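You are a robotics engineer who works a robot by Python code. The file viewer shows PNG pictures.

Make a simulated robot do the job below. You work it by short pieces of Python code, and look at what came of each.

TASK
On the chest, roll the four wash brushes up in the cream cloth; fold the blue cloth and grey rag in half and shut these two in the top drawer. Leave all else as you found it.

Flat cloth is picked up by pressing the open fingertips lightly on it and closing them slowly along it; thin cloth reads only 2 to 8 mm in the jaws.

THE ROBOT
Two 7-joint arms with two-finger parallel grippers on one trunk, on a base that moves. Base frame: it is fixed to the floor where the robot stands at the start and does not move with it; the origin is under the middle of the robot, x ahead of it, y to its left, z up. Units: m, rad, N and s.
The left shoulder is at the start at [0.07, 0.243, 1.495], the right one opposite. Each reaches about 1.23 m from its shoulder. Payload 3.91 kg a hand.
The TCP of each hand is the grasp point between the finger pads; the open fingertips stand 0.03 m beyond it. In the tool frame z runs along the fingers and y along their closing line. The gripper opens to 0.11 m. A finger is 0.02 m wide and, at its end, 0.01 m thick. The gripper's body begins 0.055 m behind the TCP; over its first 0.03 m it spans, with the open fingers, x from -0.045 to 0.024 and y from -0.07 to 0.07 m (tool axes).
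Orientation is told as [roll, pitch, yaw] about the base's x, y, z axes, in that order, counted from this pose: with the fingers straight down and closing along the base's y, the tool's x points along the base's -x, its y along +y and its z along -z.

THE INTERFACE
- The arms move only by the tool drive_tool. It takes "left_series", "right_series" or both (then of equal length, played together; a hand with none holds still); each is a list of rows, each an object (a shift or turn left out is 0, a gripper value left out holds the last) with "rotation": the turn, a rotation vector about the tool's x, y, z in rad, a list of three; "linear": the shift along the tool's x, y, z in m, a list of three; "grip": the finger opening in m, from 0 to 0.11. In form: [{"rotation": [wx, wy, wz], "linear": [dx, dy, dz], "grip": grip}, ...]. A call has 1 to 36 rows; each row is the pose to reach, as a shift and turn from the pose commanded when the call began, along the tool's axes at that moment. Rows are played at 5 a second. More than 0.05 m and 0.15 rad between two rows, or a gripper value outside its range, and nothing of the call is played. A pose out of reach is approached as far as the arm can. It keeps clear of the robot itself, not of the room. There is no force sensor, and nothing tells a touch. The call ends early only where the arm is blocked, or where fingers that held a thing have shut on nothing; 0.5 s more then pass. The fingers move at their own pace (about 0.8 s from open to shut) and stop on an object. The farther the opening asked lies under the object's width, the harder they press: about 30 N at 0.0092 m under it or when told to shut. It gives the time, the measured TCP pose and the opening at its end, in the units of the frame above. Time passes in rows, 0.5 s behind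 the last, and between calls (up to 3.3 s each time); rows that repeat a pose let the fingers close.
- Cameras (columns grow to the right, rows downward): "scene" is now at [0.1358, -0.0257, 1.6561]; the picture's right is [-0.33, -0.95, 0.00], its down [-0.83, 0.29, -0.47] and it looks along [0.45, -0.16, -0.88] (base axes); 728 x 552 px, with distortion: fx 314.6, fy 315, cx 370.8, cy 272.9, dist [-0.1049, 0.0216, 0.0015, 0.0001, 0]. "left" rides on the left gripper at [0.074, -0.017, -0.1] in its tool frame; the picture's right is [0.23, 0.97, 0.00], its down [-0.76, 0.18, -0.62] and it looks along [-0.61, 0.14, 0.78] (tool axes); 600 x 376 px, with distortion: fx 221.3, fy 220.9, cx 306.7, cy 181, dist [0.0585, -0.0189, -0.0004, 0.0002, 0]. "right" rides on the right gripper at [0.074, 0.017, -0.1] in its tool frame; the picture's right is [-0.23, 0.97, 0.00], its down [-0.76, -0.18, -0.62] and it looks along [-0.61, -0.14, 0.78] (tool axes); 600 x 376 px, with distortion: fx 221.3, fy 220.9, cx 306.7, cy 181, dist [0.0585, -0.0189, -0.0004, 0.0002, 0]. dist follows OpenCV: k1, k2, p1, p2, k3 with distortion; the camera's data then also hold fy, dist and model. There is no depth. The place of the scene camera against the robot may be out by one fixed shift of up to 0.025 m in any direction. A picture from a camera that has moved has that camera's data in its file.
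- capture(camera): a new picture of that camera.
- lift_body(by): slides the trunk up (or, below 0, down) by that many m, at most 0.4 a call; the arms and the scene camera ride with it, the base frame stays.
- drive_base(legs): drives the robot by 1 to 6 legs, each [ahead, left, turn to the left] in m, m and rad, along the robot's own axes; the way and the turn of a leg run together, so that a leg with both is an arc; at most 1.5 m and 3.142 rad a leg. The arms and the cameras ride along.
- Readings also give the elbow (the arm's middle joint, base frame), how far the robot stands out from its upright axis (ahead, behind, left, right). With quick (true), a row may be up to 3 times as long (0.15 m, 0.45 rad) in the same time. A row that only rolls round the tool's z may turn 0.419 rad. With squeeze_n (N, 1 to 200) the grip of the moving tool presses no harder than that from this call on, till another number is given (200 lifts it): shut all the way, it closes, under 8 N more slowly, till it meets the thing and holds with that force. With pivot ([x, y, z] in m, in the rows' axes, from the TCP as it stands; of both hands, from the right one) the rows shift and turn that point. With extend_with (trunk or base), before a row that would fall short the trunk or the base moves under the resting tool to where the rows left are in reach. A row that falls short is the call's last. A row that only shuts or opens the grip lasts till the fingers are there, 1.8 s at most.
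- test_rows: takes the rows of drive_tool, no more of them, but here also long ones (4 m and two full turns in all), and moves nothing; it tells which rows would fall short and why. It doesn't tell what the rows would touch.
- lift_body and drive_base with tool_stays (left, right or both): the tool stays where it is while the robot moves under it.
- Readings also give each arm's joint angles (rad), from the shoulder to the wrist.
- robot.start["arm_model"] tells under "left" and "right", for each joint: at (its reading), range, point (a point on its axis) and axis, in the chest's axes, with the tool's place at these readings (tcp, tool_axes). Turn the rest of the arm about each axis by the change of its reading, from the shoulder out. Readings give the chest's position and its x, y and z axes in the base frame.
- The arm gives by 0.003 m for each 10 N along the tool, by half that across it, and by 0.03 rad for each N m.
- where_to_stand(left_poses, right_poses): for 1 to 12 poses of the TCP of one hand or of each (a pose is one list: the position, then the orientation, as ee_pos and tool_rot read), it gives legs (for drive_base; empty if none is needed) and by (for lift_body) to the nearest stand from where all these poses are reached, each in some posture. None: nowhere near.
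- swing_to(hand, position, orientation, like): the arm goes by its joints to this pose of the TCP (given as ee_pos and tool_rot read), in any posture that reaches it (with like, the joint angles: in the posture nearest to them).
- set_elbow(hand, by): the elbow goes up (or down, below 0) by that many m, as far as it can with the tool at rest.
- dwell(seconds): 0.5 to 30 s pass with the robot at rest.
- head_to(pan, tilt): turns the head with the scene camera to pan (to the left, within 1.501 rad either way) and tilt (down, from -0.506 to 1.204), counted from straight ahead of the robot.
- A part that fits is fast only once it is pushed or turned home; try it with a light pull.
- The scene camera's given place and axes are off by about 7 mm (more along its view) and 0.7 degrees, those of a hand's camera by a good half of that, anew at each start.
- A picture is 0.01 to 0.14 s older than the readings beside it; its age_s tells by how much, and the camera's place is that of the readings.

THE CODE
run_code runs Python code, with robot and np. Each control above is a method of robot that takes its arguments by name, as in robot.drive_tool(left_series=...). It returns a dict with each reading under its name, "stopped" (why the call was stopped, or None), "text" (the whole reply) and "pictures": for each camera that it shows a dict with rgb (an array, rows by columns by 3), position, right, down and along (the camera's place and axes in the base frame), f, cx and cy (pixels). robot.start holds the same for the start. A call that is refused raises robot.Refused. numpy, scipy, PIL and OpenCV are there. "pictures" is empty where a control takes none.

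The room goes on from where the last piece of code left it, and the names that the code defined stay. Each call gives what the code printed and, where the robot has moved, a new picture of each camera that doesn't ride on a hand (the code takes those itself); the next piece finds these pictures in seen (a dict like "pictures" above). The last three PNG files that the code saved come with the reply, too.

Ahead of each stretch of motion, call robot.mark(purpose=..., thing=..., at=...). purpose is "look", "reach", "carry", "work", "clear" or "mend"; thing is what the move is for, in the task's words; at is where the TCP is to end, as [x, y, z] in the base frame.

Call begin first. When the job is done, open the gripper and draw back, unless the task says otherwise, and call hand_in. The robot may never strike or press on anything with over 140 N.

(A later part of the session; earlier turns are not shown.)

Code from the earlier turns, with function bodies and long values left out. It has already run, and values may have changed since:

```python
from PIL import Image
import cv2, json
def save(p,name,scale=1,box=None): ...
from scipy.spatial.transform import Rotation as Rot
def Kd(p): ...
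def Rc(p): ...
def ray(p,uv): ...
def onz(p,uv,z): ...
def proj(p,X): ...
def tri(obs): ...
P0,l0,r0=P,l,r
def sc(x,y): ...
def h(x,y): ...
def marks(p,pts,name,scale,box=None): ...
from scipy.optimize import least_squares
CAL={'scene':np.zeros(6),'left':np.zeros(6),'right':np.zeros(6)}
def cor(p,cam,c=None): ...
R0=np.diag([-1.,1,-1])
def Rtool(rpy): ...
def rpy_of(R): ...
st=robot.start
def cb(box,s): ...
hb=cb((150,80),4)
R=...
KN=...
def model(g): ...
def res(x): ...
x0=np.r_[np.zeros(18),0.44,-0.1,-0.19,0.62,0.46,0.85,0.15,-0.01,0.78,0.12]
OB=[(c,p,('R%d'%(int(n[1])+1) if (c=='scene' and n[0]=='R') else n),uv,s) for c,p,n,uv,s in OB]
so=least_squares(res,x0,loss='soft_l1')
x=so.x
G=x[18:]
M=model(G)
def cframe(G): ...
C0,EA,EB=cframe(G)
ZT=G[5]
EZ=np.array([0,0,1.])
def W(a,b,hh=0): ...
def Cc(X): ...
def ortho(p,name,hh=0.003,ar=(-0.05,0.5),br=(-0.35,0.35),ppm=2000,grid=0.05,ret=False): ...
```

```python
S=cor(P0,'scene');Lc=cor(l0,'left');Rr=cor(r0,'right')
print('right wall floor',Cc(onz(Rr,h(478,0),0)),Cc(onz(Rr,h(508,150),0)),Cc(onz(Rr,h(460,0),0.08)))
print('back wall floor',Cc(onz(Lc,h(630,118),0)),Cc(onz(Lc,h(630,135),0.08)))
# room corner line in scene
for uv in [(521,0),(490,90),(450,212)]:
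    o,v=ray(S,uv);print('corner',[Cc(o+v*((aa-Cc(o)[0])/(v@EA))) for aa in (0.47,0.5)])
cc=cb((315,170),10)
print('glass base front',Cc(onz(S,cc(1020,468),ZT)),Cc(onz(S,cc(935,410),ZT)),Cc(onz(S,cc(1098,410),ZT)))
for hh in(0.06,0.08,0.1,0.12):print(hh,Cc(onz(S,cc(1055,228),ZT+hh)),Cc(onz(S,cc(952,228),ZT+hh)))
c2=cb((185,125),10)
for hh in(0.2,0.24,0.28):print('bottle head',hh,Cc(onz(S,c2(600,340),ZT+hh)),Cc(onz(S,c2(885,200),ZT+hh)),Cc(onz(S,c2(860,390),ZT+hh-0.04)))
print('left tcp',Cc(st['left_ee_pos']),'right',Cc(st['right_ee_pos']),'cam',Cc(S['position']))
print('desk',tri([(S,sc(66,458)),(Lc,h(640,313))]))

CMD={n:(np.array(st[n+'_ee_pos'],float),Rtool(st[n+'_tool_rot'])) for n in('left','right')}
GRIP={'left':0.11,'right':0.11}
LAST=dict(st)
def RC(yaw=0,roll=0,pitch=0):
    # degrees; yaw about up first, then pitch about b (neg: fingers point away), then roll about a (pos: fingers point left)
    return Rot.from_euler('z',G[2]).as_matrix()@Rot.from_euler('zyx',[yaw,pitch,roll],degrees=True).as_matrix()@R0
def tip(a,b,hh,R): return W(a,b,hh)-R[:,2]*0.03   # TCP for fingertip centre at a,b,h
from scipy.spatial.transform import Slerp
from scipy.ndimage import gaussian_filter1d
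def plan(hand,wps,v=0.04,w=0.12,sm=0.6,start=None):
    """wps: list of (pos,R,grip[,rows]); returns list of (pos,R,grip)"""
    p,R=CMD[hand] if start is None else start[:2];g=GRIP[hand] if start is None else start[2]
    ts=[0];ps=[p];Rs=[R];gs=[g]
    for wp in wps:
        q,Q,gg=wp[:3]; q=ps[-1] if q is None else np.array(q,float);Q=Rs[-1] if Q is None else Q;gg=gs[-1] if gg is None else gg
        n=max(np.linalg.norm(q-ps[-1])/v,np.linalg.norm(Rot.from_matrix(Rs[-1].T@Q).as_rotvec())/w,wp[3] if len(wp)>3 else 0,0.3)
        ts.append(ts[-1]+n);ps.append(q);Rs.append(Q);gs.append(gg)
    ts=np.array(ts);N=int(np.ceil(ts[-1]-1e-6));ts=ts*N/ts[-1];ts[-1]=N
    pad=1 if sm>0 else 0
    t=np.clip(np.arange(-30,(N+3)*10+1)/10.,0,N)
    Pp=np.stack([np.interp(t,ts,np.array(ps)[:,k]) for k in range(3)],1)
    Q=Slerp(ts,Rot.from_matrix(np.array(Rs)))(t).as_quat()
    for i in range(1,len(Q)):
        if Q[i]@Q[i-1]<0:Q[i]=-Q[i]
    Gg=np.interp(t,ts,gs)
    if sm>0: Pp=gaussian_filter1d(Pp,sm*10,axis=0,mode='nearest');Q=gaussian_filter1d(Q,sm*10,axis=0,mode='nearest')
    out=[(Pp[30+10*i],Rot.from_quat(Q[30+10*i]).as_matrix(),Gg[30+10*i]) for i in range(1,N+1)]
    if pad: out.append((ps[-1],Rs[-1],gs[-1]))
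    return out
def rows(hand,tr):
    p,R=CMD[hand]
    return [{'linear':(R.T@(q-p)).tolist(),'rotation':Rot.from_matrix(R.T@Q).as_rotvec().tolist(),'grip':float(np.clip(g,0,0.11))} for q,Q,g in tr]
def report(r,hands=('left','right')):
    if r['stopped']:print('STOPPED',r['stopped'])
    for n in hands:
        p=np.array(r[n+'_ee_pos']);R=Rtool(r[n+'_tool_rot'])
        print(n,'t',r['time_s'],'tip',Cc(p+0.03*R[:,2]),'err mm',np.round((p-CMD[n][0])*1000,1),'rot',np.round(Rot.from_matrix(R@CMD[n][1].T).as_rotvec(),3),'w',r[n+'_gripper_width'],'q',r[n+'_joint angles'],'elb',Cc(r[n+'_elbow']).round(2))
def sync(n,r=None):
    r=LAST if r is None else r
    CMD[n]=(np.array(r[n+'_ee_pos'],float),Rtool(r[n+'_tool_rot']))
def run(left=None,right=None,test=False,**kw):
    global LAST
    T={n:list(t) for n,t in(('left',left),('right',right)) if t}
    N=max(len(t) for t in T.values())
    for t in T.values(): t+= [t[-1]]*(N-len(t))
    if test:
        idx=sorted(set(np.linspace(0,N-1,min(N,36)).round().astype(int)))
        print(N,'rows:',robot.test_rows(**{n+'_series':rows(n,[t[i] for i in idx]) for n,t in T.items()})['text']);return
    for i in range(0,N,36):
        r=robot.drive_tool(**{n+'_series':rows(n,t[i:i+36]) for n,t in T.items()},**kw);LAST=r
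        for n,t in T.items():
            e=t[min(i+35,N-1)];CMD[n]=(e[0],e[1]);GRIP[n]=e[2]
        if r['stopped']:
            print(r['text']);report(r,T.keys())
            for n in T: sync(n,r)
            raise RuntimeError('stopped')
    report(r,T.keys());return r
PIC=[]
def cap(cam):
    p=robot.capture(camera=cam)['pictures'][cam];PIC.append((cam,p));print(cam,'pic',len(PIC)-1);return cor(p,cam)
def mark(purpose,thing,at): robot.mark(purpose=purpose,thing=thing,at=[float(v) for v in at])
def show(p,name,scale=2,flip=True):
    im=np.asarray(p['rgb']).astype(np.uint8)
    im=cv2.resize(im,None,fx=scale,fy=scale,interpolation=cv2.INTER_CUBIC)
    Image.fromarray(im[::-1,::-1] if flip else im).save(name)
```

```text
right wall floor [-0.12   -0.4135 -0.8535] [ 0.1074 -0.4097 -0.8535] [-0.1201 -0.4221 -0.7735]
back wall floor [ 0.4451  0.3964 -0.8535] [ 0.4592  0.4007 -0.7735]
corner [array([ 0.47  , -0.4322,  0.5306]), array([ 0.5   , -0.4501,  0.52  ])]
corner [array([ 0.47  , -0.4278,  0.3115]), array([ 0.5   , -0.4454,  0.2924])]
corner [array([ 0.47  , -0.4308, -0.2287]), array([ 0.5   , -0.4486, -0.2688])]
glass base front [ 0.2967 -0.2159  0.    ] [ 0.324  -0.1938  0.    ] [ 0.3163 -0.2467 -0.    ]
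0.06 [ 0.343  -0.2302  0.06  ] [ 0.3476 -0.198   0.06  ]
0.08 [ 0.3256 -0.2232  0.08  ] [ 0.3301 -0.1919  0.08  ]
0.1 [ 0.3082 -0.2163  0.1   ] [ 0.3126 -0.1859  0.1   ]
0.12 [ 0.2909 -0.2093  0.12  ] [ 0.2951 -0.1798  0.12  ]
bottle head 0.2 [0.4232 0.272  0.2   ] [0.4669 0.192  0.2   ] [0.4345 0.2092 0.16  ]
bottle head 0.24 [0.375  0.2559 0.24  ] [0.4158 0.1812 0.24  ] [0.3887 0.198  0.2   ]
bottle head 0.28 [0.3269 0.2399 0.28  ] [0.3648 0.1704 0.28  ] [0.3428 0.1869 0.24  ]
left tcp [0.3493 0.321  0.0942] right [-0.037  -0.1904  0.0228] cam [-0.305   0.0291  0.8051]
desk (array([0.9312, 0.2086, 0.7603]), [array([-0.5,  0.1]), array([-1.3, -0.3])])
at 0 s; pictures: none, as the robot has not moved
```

```python
for uv in [(242,221),(238,420),(225,455),(100,468)]: print(uv,Cc(onz(S,uv,0.76)))
print('robot',Cc([0,0,0]),'r elbow',Cc(st['right_elbow']),'l elbow',Cc(st['left_elbow']))
save(P0,'a.png',4,(180,330,500,480))
tl=plan('left',[(W(0.24,0.325,0.12),None,0.08),(tip(0.125,0.035,0.07,RC()),RC(),0.035)])
trr=plan('right',[(W(-0.037,-0.19,0.12),None,0.08),(tip(0.225,-0.289,0.07,RC()),RC(),0.035)])
run(left=tl,right=trr,test=True)
R_=RC(yaw=-90,pitch=-15,roll=-15)
print(robot.where_to_stand(left_poses=[list(tip(0.4,-0.17,0.005,R_))+list(rpy_of(R_)),list(tip(0.23,-0.289,0.005,RC()))+list(rpy_of(RC()))])['text'])
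```

```text
(242, 221) [ 0.4457  0.3816 -0.0935]
(238, 420) [-0.2199  0.373  -0.0935]
(225, 455) [-0.3019  0.4071 -0.0935]
(100, 468) [-0.2984  0.7478 -0.0935]
robot [-0.4345  0.0072 -0.8535] r elbow [-0.5136 -0.348   0.1515] l elbow [-0.1061  0.5392  0.2905]
12 rows: every row is in reach
legs: [[0.075, -0.075, 0.0]]
by: -0.1
at 0 s; pictures: scene, a.png
```

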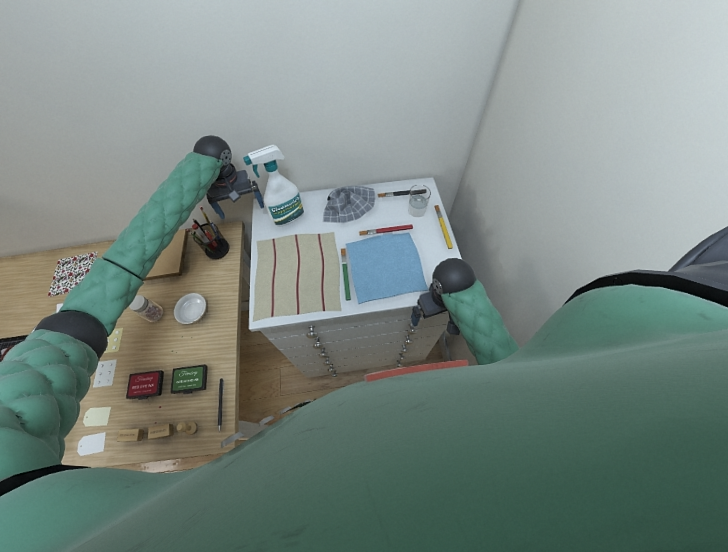

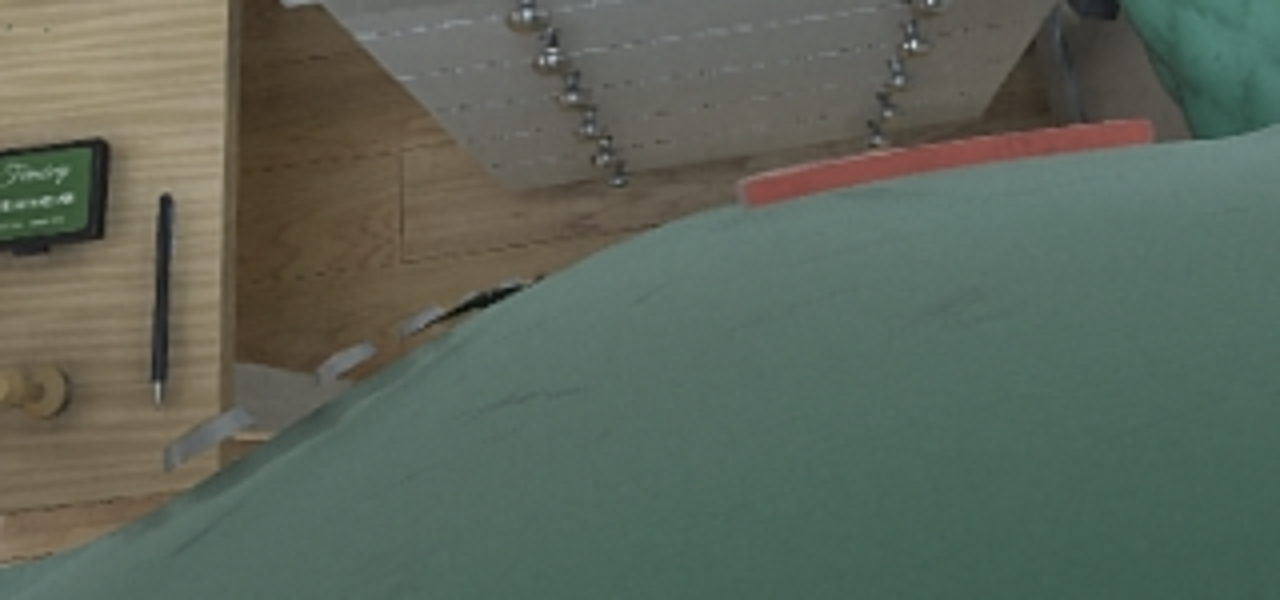

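```python
tl=plan('left',[(W(0.24,0.325,0.12),None,0.08),(tip(0.125,0.035,0.06,RC()),RC(),0.03)])
trr=plan('right',[(W(-0.030,-0.19,0.11),None,0.09),(W(0.07,-0.215,0.12),RC(),0.06)],v=0.025)
mark('reach','green wash brush',tip(0.125,0.035,0.004,RC()))
r=run(left=tl,right=trr)
L=cap('left');R=cap('right');S=cap('scene')
show(L,'l.png');show(R,'r.png')
```

```text
time_s: 2.0
left_ee_pos: [0.6569, 0.0899, 0.9617]
left_tool_rot: [-0.002, -0.002, -0.073]
left_gripper_width: 0.0481
left_joint angles: [0.585, 0.529, -0.974, 1.841, 0.771, -1.724, 0.911]
left_elbow: [0.354, 0.489, 1.104]
right_ee_pos: [0.4118, -0.2886, 0.9689]
right_tool_rot: [-0.002, 0.005, -0.098]
right_gripper_width: 0.0605
right_joint angles: [-0.309, 0.218, -0.002, 2.339, 0.229, -2.012, 0.265]
right_elbow: [-0.055, -0.359, 0.98]
left joints allow a turn about the tool's z of: [4.189, -2.793]
right joints allow a turn about the tool's z of: [2.793, -4.189]
trunk travel left (down, up): [-0.94, 0.0]
robot x, y, heading: [0.0028, -0.0001, 0.005]
stands out: [0.72, 0.27, 0.58, 0.43]
chest position: [0.0081, 0.0017, 1.4942]
chest axes: [[1.0, -0.0002, -0.0054], [0.0002, 1.0, -0.0012], [0.0054, 0.0012, 1.0]]
head pan, tilt: [-0.333, 1.073]
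stopped in row 8 (right hand): the arm was blocked; the commanded pose is now the measured one
STOPPED stopped in row 8 (right hand): the arm was blocked; the commanded pose is now the measured one
left t 2.0 tip [0.1955 0.2141 0.0782] err mm [101.6 163.5  18.2] rot [-0.002 -0.002  0.109] w 0.0481 q [0.585, 0.529, -0.974, 1.841, 0.771, -1.724, 0.911] elb [-0.17  0.55  0.25]
right t 2.0 tip [ 0.0225 -0.2024  0.0855] err mm [-44.3  21.   -4.6] rot [-0.001  0.005  0.084] w 0.0605 q [-0.309, 0.218, -0.002, 2.339, 0.229, -2.012, 0.265] elb [-0.42 -0.36  0.13]
Traceback (most recent call last):
  File "code9", line 5, in <module>
    r=run(left=tl,right=trr)
  File "code7", line 71, in run
    raise RuntimeError('stopped')
RuntimeError: stopped
at 2 s; pictures: scene
```

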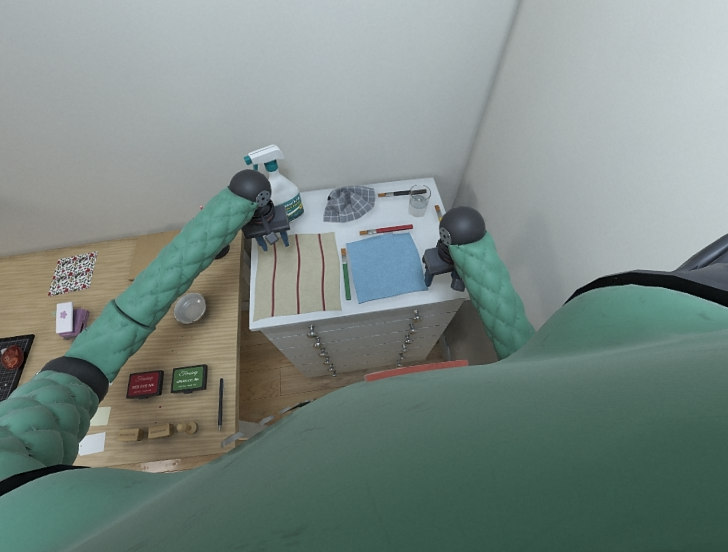

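```python
AM=robot.start['arm_model']
def fk(n,q,r=None):
    r=LAST if r is None else r
    m=AM[n];T=np.eye(4);pts=[];axs=[]
    for i in range(7):
        p=np.array(m['point'][i]);a=np.array(m['axis'][i]);a=a/np.linalg.norm(a)
        pts.append(T[:3,:3]@p+T[:3,3]);axs.append(T[:3,:3]@a)
        Ri=Rot.from_rotvec(a*(q[i]-m['at'][i])).as_matrix();Ti=np.eye(4);Ti[:3,:3]=Ri;Ti[:3,3]=p-Ri@p;T=T@Ti
    Cp=np.array(r['chest position']);CR=np.array(r['chest axes']).T
    tcp=Cp+CR@(T[:3,:3]@np.array(m['tcp'])+T[:3,3]);Rt=CR@T[:3,:3]@np.array(m['tool_axes']).T
    return tcp,Rt,np.array([Cp+CR@p for p in pts]),np.array([CR@a for a in axs])
def simulate(n,tr,q=None,r=None,verbose=True):
    r=LAST if r is None else r
    q=np.array(r[n+'_joint angles'] if q is None else q,float);out=[];lim=np.array(AM[n]['range'])
    for p,Q,g in tr:
        for it in range(12):
            t,Rt,pts,axs=fk(n,q,r)
            e=np.r_[p-t,Rot.from_matrix(Q@Rt.T).as_rotvec()*0.3]
            if np.linalg.norm(e)<2e-4:break
            J=np.vstack([np.cross(axs,t-pts).T,axs.T*0.3])
            dq=J.T@np.linalg.solve(J@J.T+1e-4*np.eye(6),e);dq*=min(1,0.15/np.abs(dq).max())
            q=np.clip(q+dq,lim[:,0],lim[:,1])
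        out.append((q.copy(),Cc(pts[3]),np.linalg.norm(e),Cc(pts[5])))
    if verbose:
        E=np.array([o[1] for o in out]);Qs=np.array([o[0] for o in out])
        print(n,'sim end q',q.round(2),'elbow',E[-1].round(3),'min b',E[:,1].min().round(3),'min h',E[:,2].min().round(3),'max err',round(max(o[2] for o in out),4),'margin',np.minimum(Qs-lim[:,0],lim[:,1]-Qs).min(0).round(2))
    return out
for n in('left','right'):
    tr=plan(n,[(CMD[n][0],CMD[n][1],None)],start=(np.array(st[n+'_ee_pos']),Rtool(st[n+'_tool_rot']),0.11))
    simulate(n,tr,q=st[n+'_joint angles']);print(LAST[n+'_joint angles'],Cc(LAST[n+'_elbow']))
r2=dict(LAST);r2['chest position']=np.array(LAST['chest position'])+0.06*EB
s0=(CMD['right'][0]+0.06*EB,CMD['right'][1],0.06)
simulate('right',plan('right',[(tip(0.225,-0.289,0.06,RC()),RC(),0.03),(tip(0.225,-0.289,0.005,RC()),RC(),0.03)],start=s0),r=r2);
simulate('left',plan('left',[(tip(0.225,-0.289,0.06,RC()),RC(),0.03),(tip(0.225,-0.289,0.005,RC()),RC(),0.03)]));
for uv in[(285,405),(295,403),(270,418)]:print(Cc(onz(S,uv,0.1)),Cc(onz(S,uv,0.3)))
print('desk leg',Cc(onz(S,(262,424),0)),Cc(onz(S,(240,421),0.3)))
```

```text
left sim end q [ 0.59  0.52 -0.98  1.82  0.78 -1.72  0.9 ] elbow [-0.173  0.551  0.251] min b 0.542 min h 0.251 max err 0.0001 margin [1.74 0.89 1.59 0.69 2.04 0.29 2.1 ]
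[0.585, 0.529, -0.974, 1.841, 0.771, -1.724, 0.911] [-0.1746  0.552   0.2505]
right sim end q [-0.3   0.17  0.02  2.32  0.19 -2.01  0.22] elbow [-0.423 -0.332  0.121] min b -0.34 min h 0.121 max err 0.0065 margin [0.74 0.56 2.54 0.19 2.67 0.   2.79]
[-0.309, 0.218, -0.002, 2.339, 0.229, -2.012, 0.265] [-0.4237 -0.3559  0.1265]
right sim end q [-0.02  0.33  0.16  1.81  0.35 -1.83  0.12] elbow [-0.265 -0.334  0.132] min b -0.337 min h 0.123 max err 0.001 margin [0.9  0.64 2.4  0.24 2.5  0.   2.75]
left sim end q [ 0.68 -0.3  -1.25  1.05  0.56 -1.57  1.02] elbow [-0.051  0.128  0.257] min b 0.128 min h 0.22 max err 0.0001 margin [1.75 0.1  1.32 0.71 2.11 0.24 1.94]
[-0.119   0.4025 -0.7535] [-0.1429  0.3546 -0.5535]
[-0.1164  0.3551 -0.7535] [-0.1406  0.3133 -0.5535]
[-0.1673  0.475  -0.7535] [-0.185   0.4178 -0.5535]
desk leg [-0.1813  0.5441 -0.8535] [-0.1812  0.5408 -0.5535]
at 2 s; pictures: none, as the robot has not moved
```

```python
mark('mend','room for the right arm at the wall',CMD['right'][0]+0.06*EB)
r=robot.drive_base(legs=[[0.011,0.059,0.0]],tool_stays='left');LAST=r
print(r['text'])
sync('left');sync('right');GRIP.update(left=r['left_gripper_width'],right=r['right_gripper_width']);report(r)
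tl=plan('left',[(tip(0.125,0.035,0.06,RC()),RC(),0.03)])
trr=plan('right',[(tip(0.10,-0.21,0.07,RC(pitch=-8)),RC(pitch=-8),0.04),(tip(0.222,-0.289,0.055,RC(pitch=-8)),RC(pitch=-8),0.03)],v=0.035)
simulate('left',tl);o=simulate('right',trr);print([ (x[0][5].round(2),x[1][1].round(3)) for x in o])
```

```text
time_s: 4.0
left_ee_pos: [0.6571, 0.0882, 0.9618]
left_tool_rot: [0.002, -0.002, -0.073]
left_gripper_width: 0.0481
left_joint angles: [0.592, 0.442, -1.007, 1.826, 0.731, -1.758, 0.965]
left_elbow: [0.378, 0.503, 1.089]
right_ee_pos: [0.4226, -0.2316, 0.9683]
right_tool_rot: [0.0, 0.003, -0.096]
right_gripper_width: 0.0605
right_joint angles: [-0.309, 0.218, -0.002, 2.34, 0.229, -2.011, 0.265]
right_elbow: [-0.044, -0.301, 0.981]
trunk travel left (down, up): [-0.94, 0.0]
robot x, y, heading: [0.0115, 0.0534, -0.005]
stands out: [0.7, 0.27, 0.54, 0.43]
chest position: [0.0193, 0.0574, 1.4941]
chest axes: [[1.0, -0.0001, -0.0055], [0.0001, 1.0, 0.0008], [0.0055, -0.0008, 1.0]]
head pan, tilt: [-0.333, 1.073]
left t 4.0 tip [0.196  0.2126 0.0783] err mm [0. 0. 0.] rot [0. 0. 0.] w 0.0481 q [0.592, 0.442, -1.007, 1.826, 0.731, -1.758, 0.965] elb [-0.15  0.57  0.24]
right t 4.0 tip [ 0.0229 -0.1443  0.0848] err mm [0. 0. 0.] rot [0. 0. 0.] w 0.0605 q [-0.309, 0.218, -0.002, 2.34, 0.229, -2.011, 0.265] elb [-0.42 -0.3   0.13]
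left sim end q [ 0.56  0.22 -1.16  1.81  0.62 -1.8   1.06] elbow [-0.133  0.456  0.196] min b 0.456 min h 0.196 max err 0.0001 margin [1.71 0.63 1.4  0.69 2.15 0.21 1.94]
right sim end q [-0.07  0.34  0.19  1.95  0.35 -1.79  0.14] elbow [-0.286 -0.343  0.132] min b -0.343 min h 0.125 max err 0.0001 margin [0.86 0.63 2.38 0.22 2.51 0.05 2.75]
[(np.float64(-1.96), np.float64(-0.303)), (np.float64(-1.9), np.float64(-0.308)), (np.float64(-1.86), np.float64(-0.313)), (np.float64(-1.83), np.float64(-0.319)), (np.float64(-1.82), np.float64(-0.325)), (np.float64(-1.81), np.float64(-0.332)), (np.float64(-1.8), np.float64(-0.338)), (np.float64(-1.79), np.float64(-0.342)), (np.float64(-1.79), np.float64(-0.343))]
at 4 s; pictures: scene
```

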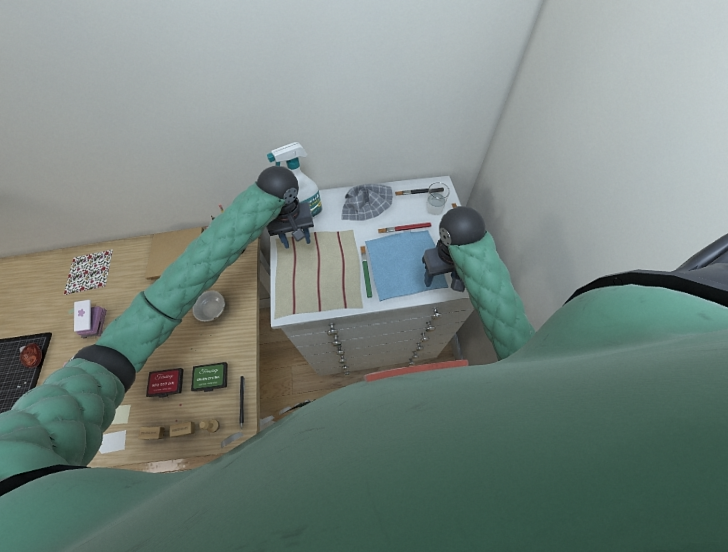

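```python
L1=cap('left');R1=cap('right');S1=cap('scene')
tl=plan('left',[(tip(0.125,0.035,0.05,RC()),RC(),0.03)],v=0.022)
trr=plan('right',[(tip(0.14,-0.135,0.075,RC(yaw=35,pitch=-8)),RC(yaw=35,pitch=-8),0.04),(tip(0.257,-0.125,0.05,RC(yaw=90)),RC(yaw=90),0.032)],v=0.035,w=0.135)
simulate('left',tl);o=simulate('right',trr)
mark('reach','green and red wash brushes',tip(0.125,0.035,0.004,RC()))
r=run(left=tl,right=trr)
L2=cap('left');R2=cap('right');S2=cap('scene')
show(L1,'l1.png');show(L2,'l.png');show(R2,'r.png')
```

```text
left pic 0
right pic 1
scene pic 2
left sim end q [ 0.55  0.22 -1.17  1.79  0.61 -1.78  1.06] elbow [-0.136  0.455  0.195] min b 0.455 min h 0.195 max err 0.0002 margin [1.71 0.63 1.4  0.7  2.14 0.22 1.94]
right sim end q [ 0.21  0.58 -0.41  1.84  0.63 -1.77 -0.89] elbow [-0.142 -0.418  0.199] min b -0.418 min h 0.126 max err 0.0001 margin [0.9  0.67 2.16 0.22 2.23 0.03 2.11]
time_s: 5.4
left_ee_pos: [0.6221, 0.0325, 0.9513]
left_tool_rot: [0.002, 0.003, -0.113]
left_gripper_width: 0.0382
left_joint angles: [0.572, 0.368, -1.056, 1.833, 0.684, -1.777, 0.998]
left_elbow: [0.376, 0.465, 1.071]
right_ee_pos: [0.5027, -0.2388, 0.9601]
right_tool_rot: [-0.047, -0.079, 0.274]
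right_gripper_width: 0.0414
right_joint angles: [-0.18, 0.351, -0.098, 2.227, 0.3, -1.894, 0.019]
right_elbow: [0.026, -0.367, 0.987]
left joints allow a turn about the tool's z of: [4.363, -2.618]
right joints allow a turn about the tool's z of: [1.396, -3.84]
trunk travel left (down, up): [-0.94, 0.0]
robot x, y, heading: [0.0114, 0.0532, -0.005]
stands out: [0.67, 0.27, 0.5, 0.51]
chest position: [0.0195, 0.0581, 1.4941]
chest axes: [[1.0, -0.0003, -0.0057], [0.0003, 1.0, 0.0002], [0.0057, -0.0002, 1.0]]
head pan, tilt: [-0.333, 1.073]
stopped in row 5 (right hand): the arm was blocked; the commanded pose is now the measured one
STOPPED stopped in row 5 (right hand): the arm was blocked; the commanded pose is now the measured one
left t 5.4 tip [0.1715 0.1515 0.0678] err mm [ 66.8 106.1  17.8] rot [0.002 0.003 0.069] w 0.0382 q [0.572, 0.368, -1.056, 1.833, 0.684, -1.777, 0.998] elb [-0.15  0.53  0.22]
right t 5.4 tip [ 0.1058 -0.1372  0.0768] err mm [-153.5   16.    26.6] rot [ 0.028 -0.093 -1.116] w 0.0414 q [-0.18, 0.351, -0.098, 2.227, 0.3, -1.894, 0.019] elb [-0.34 -0.35  0.13]
Traceback (most recent call last):
  File "code12", line 7, in <module>
    r=run(left=tl,right=trr)
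  File "code7", line 71, in run
    raise RuntimeError('stopped')
RuntimeError: stopped
at 5 s; pictures: scene
```

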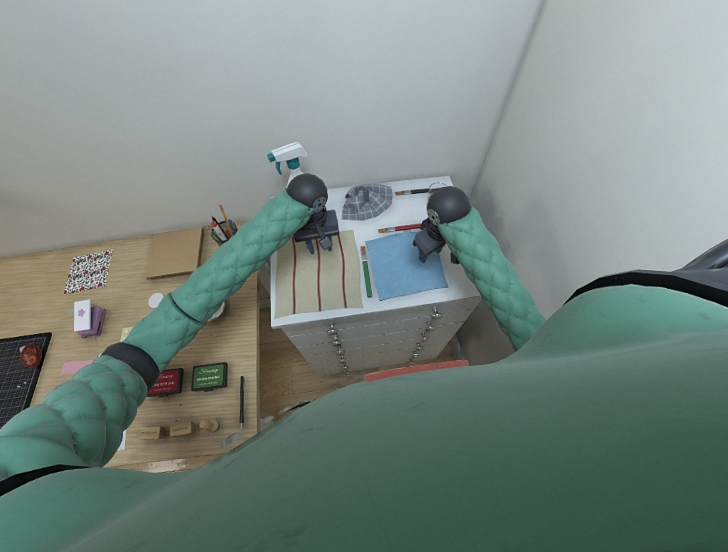

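```python
GRIP.update(left=LAST['left_gripper_width'],right=LAST['right_gripper_width'])
_run=run
def run(left=None,right=None,test=False,**kw):
    for n,t in(('left',left),('right',right)):
        if t:
            o=simulate(n,t,verbose=test);E=np.array([x[1] for x in o]);err=max(x[2] for x in o)
            if not test and (E[:,1].min()<-0.315 or err>0.003):
                simulate(n,t);raise RuntimeError('guard: not run')
    return _run(left,right,test,**kw)
def nullmove(n,q,dz,r=None):
    q=np.array(q,float);t0,Rt0,pts,_=fk(n,q,r);z0=pts[3][2]
    for k in range(400):
        t,Rt,pts,axs=fk(n,q,r)
        if (pts[3][2]-z0-dz)*np.sign(dz)>=0:break
        J=np.vstack([np.cross(axs,t-pts).T,axs.T]);nv=np.linalg.svd(J)[2][-1]
        gz=np.cross(axs[:3],pts[3]-pts[:3])[:,2]@nv[:3]
        q=q+np.sign(gz*dz)*nv*0.005+np.linalg.pinv(J)@np.r_[t0-t,Rot.from_matrix(Rt0@Rt.T).as_rotvec()]
    return q,Cc(pts[3])
for dz in(-0.01,-0.02,-0.03,-0.035): print(dz,*nullmove('right',LAST['right_joint angles'],dz))
q,_=nullmove('right',LAST['right_joint angles'],-0.03)
trr=plan('right',[(tip(0.257,-0.125,0.05,RC(yaw=90)),RC(yaw=90),0.032)],v=0.035,w=0.135)
o=simulate('right',trr,q=q)
for nm,wps in (('black',[(tip(0.39,-0.16,0.05,RC(yaw=90,pitch=-15,roll=-10)),RC(yaw=90,pitch=-15,roll=-10),0.03)]),('yellow',[(tip(0.222,-0.289,0.01,RC(pitch=-8)),RC(pitch=-8),0.03)])):
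    simulate('right',plan('right',wps,start=trr[-1]),q=o[-1][0])
```

```text
-0.01 [-0.1854  0.2849 -0.0576  2.227   0.2474 -1.9132 -0.0534] [-0.3528 -0.3181  0.1236]
-0.02 [-0.1883  0.2    -0.0073  2.227   0.1776 -1.9324 -0.1483] [-0.3638 -0.2766  0.1135]
-0.03 [-0.1831  0.0534  0.0778  2.227   0.0526 -1.9505 -0.3161] [-0.3766 -0.2023  0.1036]
-0.035 [-0.1758 -0.0192  0.1203  2.227  -0.0106 -1.9522 -0.4003] [-0.3799 -0.1631  0.1023]
right sim end q [ 0.14  0.37 -0.19  1.84  0.41 -1.89 -1.11] elbow [-0.183 -0.328  0.145] min b -0.328 min h 0.103 max err 0.0001 margin [1.01 0.5  2.38 0.34 2.45 0.05 1.89]
right sim end q [ 0.29  0.42 -0.28  1.66  0.21 -1.65 -1.16] elbow [-0.112 -0.335  0.173] min b -0.336 min h 0.152 max err 0.0001 margin [1.33 0.79 2.29 0.71 2.5  0.17 1.84]
right sim end q [-0.02  0.07  0.37  1.89  0.1  -1.76 -0.16] elbow [-0.286 -0.208  0.102] min b -0.323 min h 0.102 max err 0.0 margin [1.13 0.48 2.2  0.62 2.47 0.12 1.97]
at 5 s; pictures: none, as the robot has not moved
```

```python
mark('mend','right elbow away from the wall',CMD['right'][0])
r=robot.set_elbow(hand='right',by=-0.04);LAST=r;print(r['text'].split('\n')[-1]);report(r);sync('right')
L1=cap('left');R1=cap('right');S1=cap('scene')
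tl=plan('left',[(tip(0.125,0.035,0.05,RC()),RC(),0.03)],v=0.02)
trr=plan('right',[(tip(0.257,-0.125,0.05,RC(yaw=90)),RC(yaw=90),0.032)],v=0.035,w=0.135)
simulate('right',trr)
mark('reach','green and red wash brushes',tip(0.125,0.035,0.004,RC()))
r=run(left=tl,right=trr)
L2=cap('left');R2=cap('right');S2=cap('scene')
show(L1,'l1.png');show(L2,'l.png');show(R2,'r.png')
```

```text
head pan, tilt: [-0.333, 1.073]
left t 6.6 tip [0.1716 0.1521 0.0681] err mm [0.2 0.6 0.3] rot [-0.    -0.001 -0.   ] w 0.0382 q [0.572, 0.368, -1.056, 1.833, 0.682, -1.778, 0.998] elb [-0.15  0.53  0.22]
right t 6.6 tip [ 0.1059 -0.137   0.0769] err mm [0.1 0.1 0.1] rot [ 0.002 -0.     0.002] w 0.0383 q [-0.187, 0.11, 0.047, 2.227, 0.103, -1.946, -0.251] elb [-0.37 -0.23  0.11]
left pic 3
right pic 4
scene pic 5
right sim end q [ 0.15  0.42 -0.23  1.84  0.46 -1.87 -1.06] elbow [-0.176 -0.347  0.154] min b -0.347 min h 0.107 max err 0.0001 margin [1.01 0.55 2.34 0.34 2.4  0.06 1.94]
right sim end q [ 0.15  0.42 -0.23  1.84  0.46 -1.87 -1.06] elbow [-0.176 -0.347  0.154] min b -0.347 min h 0.107 max err 0.0001 margin [1.01 0.55 2.34 0.34 2.4  0.06 1.94]
Traceback (most recent call last):
  File "code14", line 9, in <module>
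    r=run(left=tl,right=trr)
  File "code13", line 9, in run
    simulate(n,t);raise RuntimeError('guard: not run')
                  ^^^^^^^^^^^^^^^^^^^^^^^^^^^^^^^^^^^^
RuntimeError: guard: not run
at 7 s; pictures: scene
```

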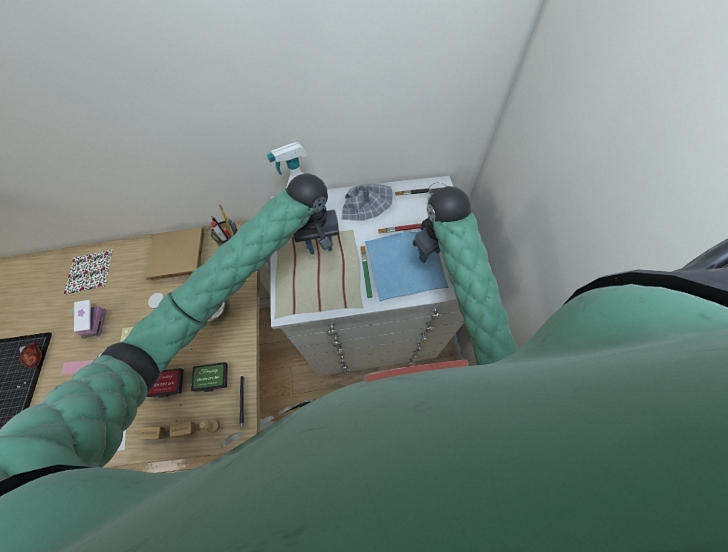

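```python
def posture(n,p,Q,eb,q=None,r=None):
    r=LAST if r is None else r
    q=np.array(r[n+'_joint angles'] if q is None else q,float);lim=np.array(AM[n]['range'])
    def f(x):
        t,Rt,pts,_=fk(n,x,r);return np.r_[p-t,0.3*Rot.from_matrix(Q@Rt.T).as_rotvec(),0.2*(Cc(pts[3])[1]-eb),1e-3*(x-q)]
    s=least_squares(f,np.clip(q,lim[:,0]+.031,lim[:,1]-.031),bounds=(lim[:,0]+.03,lim[:,1]-.03));return s.x,np.linalg.norm(f(s.x)[:6])
def jpath(n,q1):
    q0=np.array(LAST[n+'_joint angles'])
    for s in np.linspace(0,1,6):
        t,Rt,pts,_=fk(n,q0+s*(q1-q0));print('  tip',Cc(t+.03*Rt[:,2]).round(3),'elb',Cc(pts[3]).round(3))
def swing(n,p,Q,q):
    global LAST
    r=robot.swing_to(hand=n,position=[float(v) for v in p],orientation=[float(v) for v in rpy_of(Q)],like=[float(v) for v in q]);LAST=r
    CMD[n]=(np.array(p),Q);report(r,[n])
    if r['stopped']: sync(n);raise RuntimeError('stopped')
pr=tip(0.257,-0.125,0.055,RC(yaw=90))
q,e=posture('right',pr,RC(yaw=90),-0.25);print(q,e);jpath('right',q)
show(L1,'l.png');show(R1,'r.png')
```

```text
[ 0.1208  0.2085 -0.0393  1.8517  0.2285 -1.9575 -1.2875] 4.265054608464876e-06
  tip [ 0.101 -0.138  0.081] elb [-0.373 -0.231  0.107]
  tip [ 0.133 -0.133  0.071] elb [-0.338 -0.235  0.105]
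  tip [ 0.164 -0.128  0.064] elb [-0.304 -0.239  0.105]
  tip [ 0.195 -0.126  0.059] elb [-0.27  -0.242  0.108]
  tip [ 0.226 -0.124  0.056] elb [-0.236 -0.246  0.113]
  tip [ 0.257 -0.125  0.055] elb [-0.202 -0.25   0.12 ]
at 7 s; pictures: l.png, r.png
```

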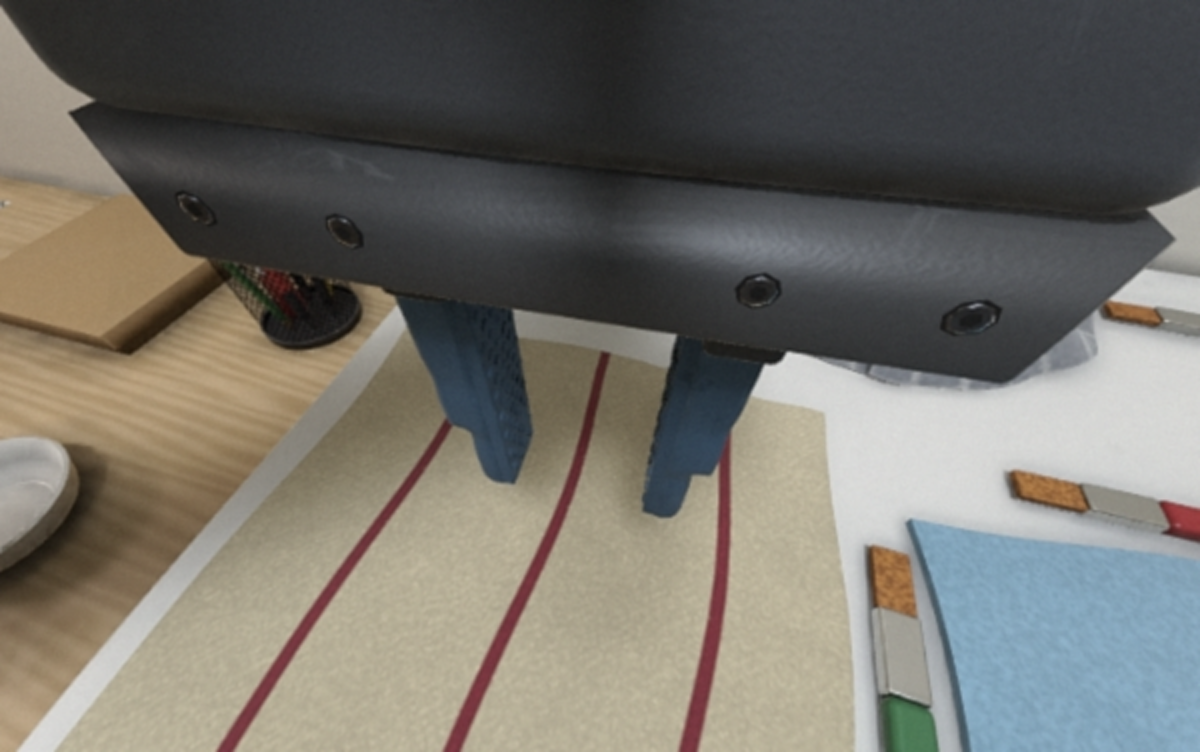

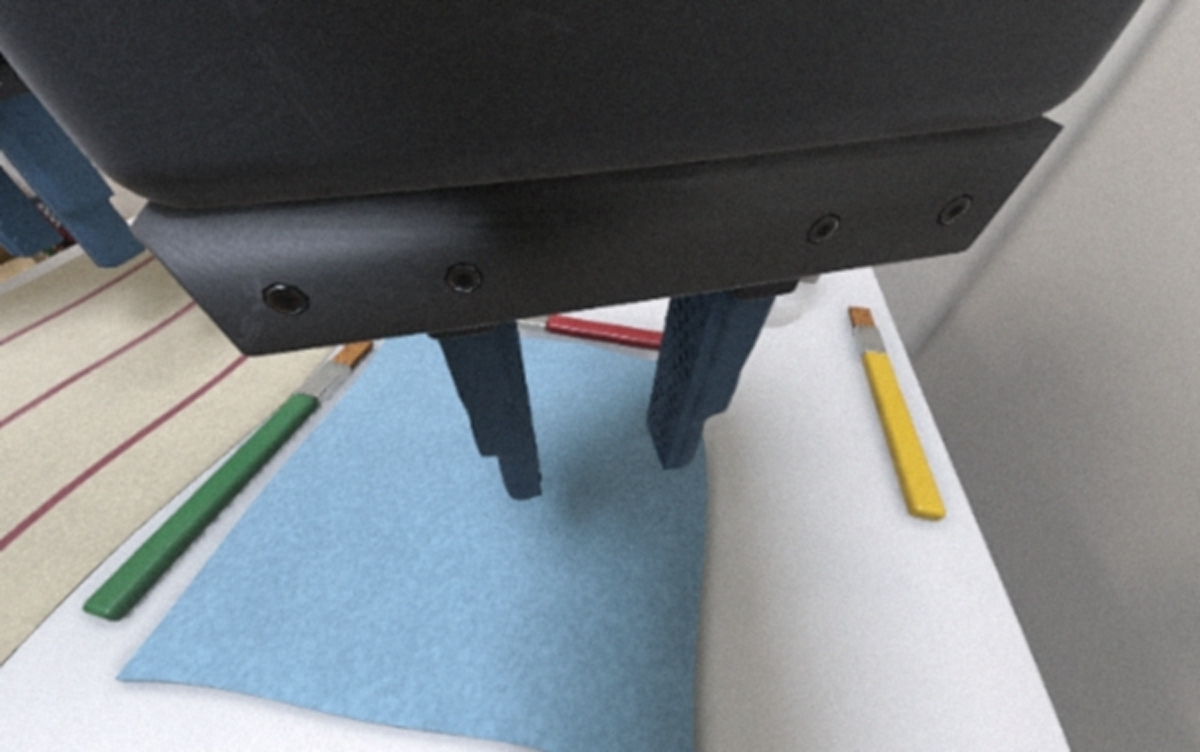

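```python
mark('reach','red wash brush',tip(0.257,-0.125,0.002,RC(yaw=90)))
swing('right',pr,RC(yaw=90),q)
mark('reach','green wash brush',tip(0.125,0.035,0.002,RC()))
r=run(left=plan('left',[(tip(0.125,0.035,0.04,RC()),RC(),0.03)],v=0.035))
L2=cap('left');R2=cap('right');S2=cap('scene')
show(L2,'l.png');show(R2,'r.png')
```

```text
right t 9.2 tip [ 0.2576 -0.1252  0.0539] err mm [ 0.6 -0.3 -1.1] rot [-0.002  0.     0.002] w 0.0383 q [0.112, 0.237, -0.061, 1.874, 0.258, -1.957, -1.255] elb [-0.2  -0.26  0.12]
left t 11.3 tip [0.1249 0.0352 0.0422] err mm [-0.1  0.2  2.2] rot [ 0.     0.    -0.001] w 0.0301 q [0.541, 0.229, -1.171, 1.801, 0.592, -1.78, 1.059] elb [-0.14  0.46  0.19]
left pic 6
right pic 7
scene pic 8
at 11 s; pictures: scene, l.png, r.png
```

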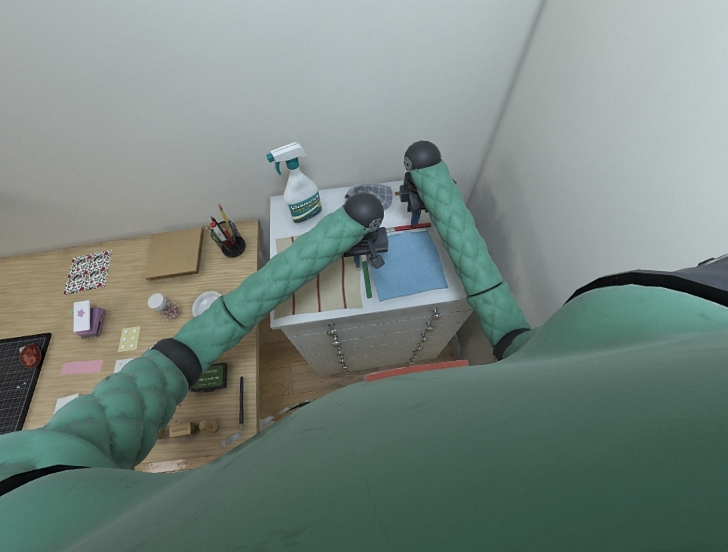

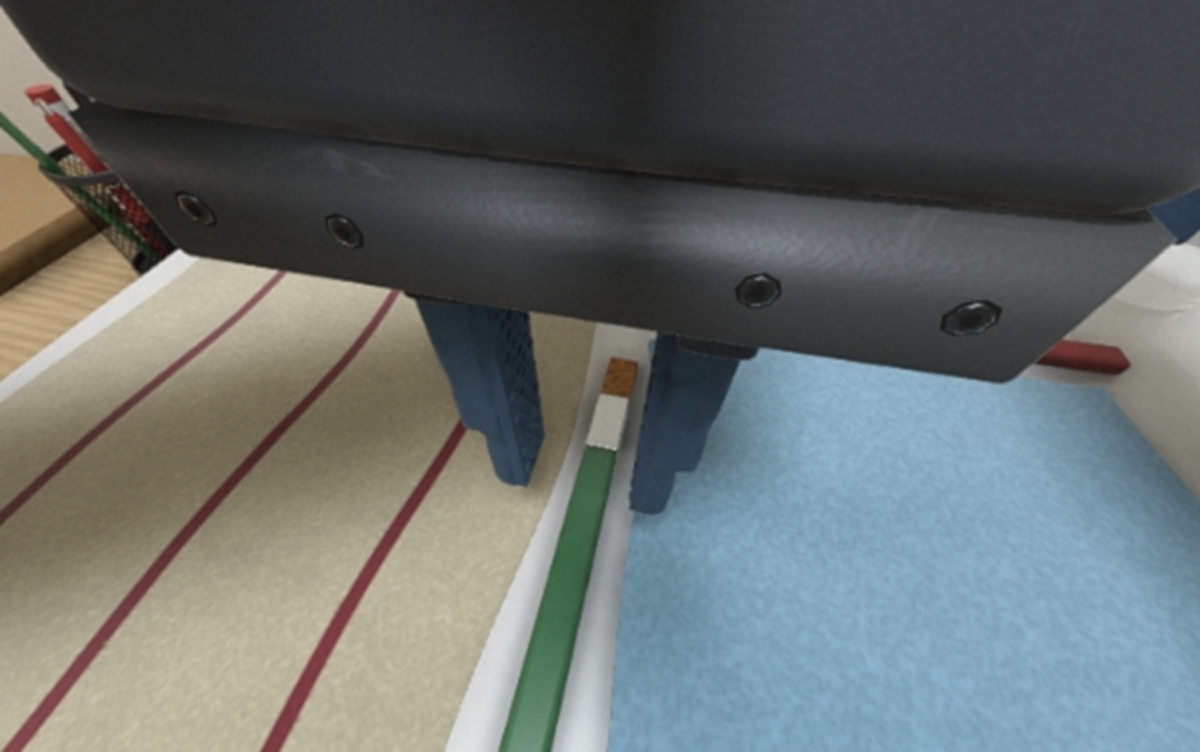

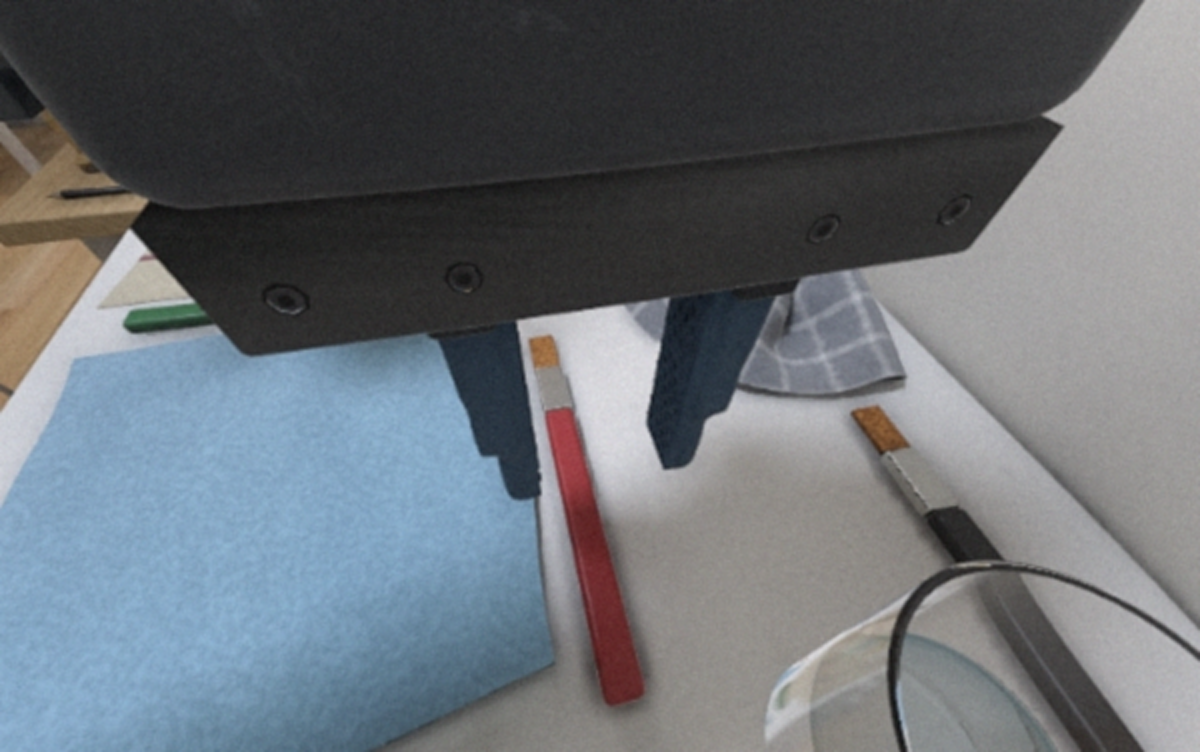

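```python
def hf(x,y,s=2): return ((600*s-1-x+.5)/s-.5,(376*s-1-y+.5)/s-.5)
def raw(i): return PIC[i][1]
CAMT={'left':np.array([0.074,-0.017,-0.1]),'right':np.array([0.074,0.017,-0.1])}
def toolof(cam,p):
    # tool pose from the camera's told pose
    p0={'left':l0,'right':r0}[cam];Rt0=Rtool(st[cam+'_tool_rot']);T0=np.array(st[cam+'_ee_pos'])
    D=Rc(p)@Rc(p0).T;return np.array(p['position'])+D@(T0-p0['position']),D@Rt0
KN2=list(KN)
for i,w,lst in((3,.0382,[((.01,1),(515,483)),((-.01,1),(531,432)),((.01,-1),(643,513))]),(6,.0301,[((.01,1),(528,485)),((-.01,1),(543,433)),((.01,-1),(631,511))]),(7,.0383,[((.01,1),(541,495)),((.01,-1),(664,468)),((-.01,-1),(647,423))])):
    cam,p=PIC[i];T,Rt=toolof(cam,p)
    for (xx,sg),uv in lst: KN2.append((cam,p,T+Rt@np.array([xx,sg*w/2,.03]),hf(*uv),1.5))
F={'gtipL':[(3,(872,545)),(6,(612,358))],'gtipR':[(3,(908,553)),(6,(637,361))],
 'gferL':[(3,(889,697)),(6,(586,447))],'gferR':[(3,(932,707)),(6,(616,450))],
 'bFL':[(4,(118,679)),(7,(74,359))],'bBR':[(7,(554,662)),(6,(1110,391))],
 'rtipF':[(3,(1020,495)),(7,(530,337))],'rtipB':[(3,(1013,470)),(7,(552,335))],
 'rferF':[(3,(1173,527)),(7,(546,410))],'rferB':[(3,(1163,502)),(7,(571,407)),(4,(550,315))],
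 'ktipB':[(3,(1108,301)),(7,(878,405))],'ktipF':[(3,(1104,314)),(7,(852,410))],
 'cFR':[(7,(98,307))],'cBR':[(3,(826,412))],'bBL':[(3,(908,519))],'yend':[(4,(930,514))],'ytip':[(4,(858,308))]}
FO={k:[(PIC[i][0],PIC[i][1],hf(*uv),1.) for i,uv in v] for k,v in F.items()}
FO['bFL']+=[('right',r0,h(1174,441),1.5),('scene',P0,sc(643,868),.6)]
FO['bBR']+=[('scene',P0,cc(942,628),.6)];FO['bBL']+=[('scene',P0,cc(307,740),.6)]
FO['cFR']+=[('scene',P0,sc(557,904),.6)];FO['cBR']+=[('scene',P0,cc(190,622),.6)]
FO['yend']+=[('scene',P0,cc(1355,783),.6)];FO['ytip']+=[('scene',P0,cc(1213,350),.6)]
names=list(FO)
X0=[tri([(cor(p,c),uv) for c,p,uv,s in FO[k]])[0] for k in names]
def res2(x):
    cal={'scene':x[:6],'left':x[6:12],'right':x[12:18]};M=model(x[18:28]);e=[]
    e+=list(x[:3]/0.018)+list(x[3:6]/0.01)
    for k in (6,12): e+=list(x[k:k+3]/np.array([.003,.003,.006]))+list(x[k+3:k+6]/0.006)
    for c,p,X,uv,s in KN2: e+=list((proj(cor(p,c,cal[c]),X)[0]-uv)/s)
    for c,p,n,uv,s in OB: e+=list((proj(cor(p,c,cal[c]),M[n])[0]-uv)/s)
    for j,k in enumerate(names):
        for c,p,uv,s in FO[k]: e+=list((proj(cor(p,c,cal[c]),x[28+3*j:31+3*j])[0]-uv)/s)
    return np.array(e)
so=least_squares(res2,np.r_[x,np.ravel(X0)],loss='soft_l1');x2=so.x
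print(x2[:6],x2[6:12],x2[12:18],x2[18:28]);print(np.round(res2(x2)[18:].reshape(-1,2),1).tolist())
for j,k in enumerate(names):print(k,Cc(x2[28+3*j:31+3*j]))
```

```text
[-0.0208  0.0103 -0.0071 -0.0061  0.0011  0.001 ] [-0.0017  0.002   0.0107 -0.002   0.0001  0.0009] [ 0.0036  0.0005  0.0022  0.0003  0.0013 -0.0059] [ 0.4245 -0.085  -0.1797  0.6228  0.4545  0.8551  0.1561 -0.0154  0.7836
  0.1266]
[[-0.2, -0.7], [-0.3, 1.1], [0.5, -0.5], [-0.9, 0.8], [-0.2, -0.2], [0.8, 0.8], [-0.9, -0.6], [-0.9, 0.2], [-0.7, -1.4], [1.4, -1.5], [-0.2, -1.5], [0.1, -0.7], [-1.2, 0.3], [1.1, 0.1], [0.1, -1.0], [-1.1, -0.1], [1.7, 0.5], [-1.3, 0.2], [0.7, -0.7], [1.3, 1.0], [-0.5, -0.1], [-0.2, 0.6], [0.1, 0.7], [-0.2, 0.3], [-0.0, -0.0], [-0.5, -0.0], [0.3, 0.7], [0.1, 1.5], [0.0, 0.4], [0.0, -0.5], [0.1, -1.1], [0.9, 0.5], [-0.2, 0.5], [0.4, 0.0], [0.1, -1.0], [0.8, 1.8], [-0.1, 0.3], [-0.5, -1.2], [-0.8, -0.4], [0.5, 0.1], [-0.1, 0.2], [-0.2, -0.3], [-1.3, -0.3], [-0.4, -0.4], [1.3, 0.2], [3.3, 1.0], [0.0, -0.0], [-0.0, 0.0], [0.2, -0.2], [-0.2, 0.3], [-0.1, 0.1], [0.1, -0.1], [0.0, -0.0], [-0.0, 0.0], [0.2, 0.2], [-0.2, -1.1], [0.2, 0.4], [0.2, 0.4], [0.3, -0.5], [0.3, 0.6], [-0.6, -0.0], [0.0, 0.1], [0.1, -0.1], [-0.0, -0.2], [-0.2, 0.2], [-0.0, -0.1], [-0.1, 0.1], [-0.0, -0.0], [-0.1, -0.4], [0.5, 0.3], [0.0, 0.0], [0.0, -0.0], [-0.0, -0.7], [-0.3, 0.4], [-0.0, 0.0], [0.0, 0.0], [0.0, 0.1], [0.1, 0.2], [-0.0, 0.1], [0.0, 0.3], [-0.0, -0.2], [-0.2, -0.4], [0.0, 0.0], [0.0, 0.0]]
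gtipL [0.2044 0.0397 0.0076]
gtipR [0.2044 0.0275 0.0088]
gferL [0.1514 0.0406 0.0097]
gferR [0.1524 0.0283 0.0105]
bFL [0.022  0.0106 0.0097]
bBR [ 0.2316 -0.1729  0.0099]
rtipF [ 0.2456 -0.0203  0.0093]
rtipB [ 0.2581 -0.0209  0.0091]
rferF [ 0.2461 -0.0724  0.0116]
rferB [ 0.2579 -0.0736  0.0113]
ktipB [ 0.4012 -0.1024  0.0094]
ktipF [ 0.3915 -0.1001  0.0057]
cFR [0.0108 0.0596 0.0052]
cBR [0.2704 0.0545 0.0063]
bBL [0.2217 0.0237 0.0061]
yend [ 0.1568 -0.2842  0.0133]
ytip [ 0.3296 -0.2868  0.0066]
at 11 s; pictures: none, as the robot has not moved
```

```python
x=x2[:28];CAL.update(scene=x[:6],left=x[6:12],right=x[12:18]);ZT=0.856
def cp(i): return cor(PIC[i][1],PIC[i][0])
ortho(cp(6),'l.png',0.008,(0.0,0.25),(-0.1,0.2),4000,0.02)
ortho(cp(7),'r.png',0.008,(0.18,0.48),(-0.26,0.02),4000,0.02)
ortho(cp(3),'l1.png',0.003,(0.08,0.32),(0.0,0.34),4000,0.02)
print(Cc(onz(cp(4),hf(930,514),ZT+.008)),Cc(onz(cp(4),hf(858,308),ZT+.006)),Cc(onz(cp(4),hf(876,351),ZT+.008)))
```

```text
[ 0.1591 -0.2862  0.008 ] [ 0.3265 -0.2854  0.006 ] [ 0.2764 -0.2867  0.008 ]
at 11 s; pictures: l.png, r.png, l1.png
```

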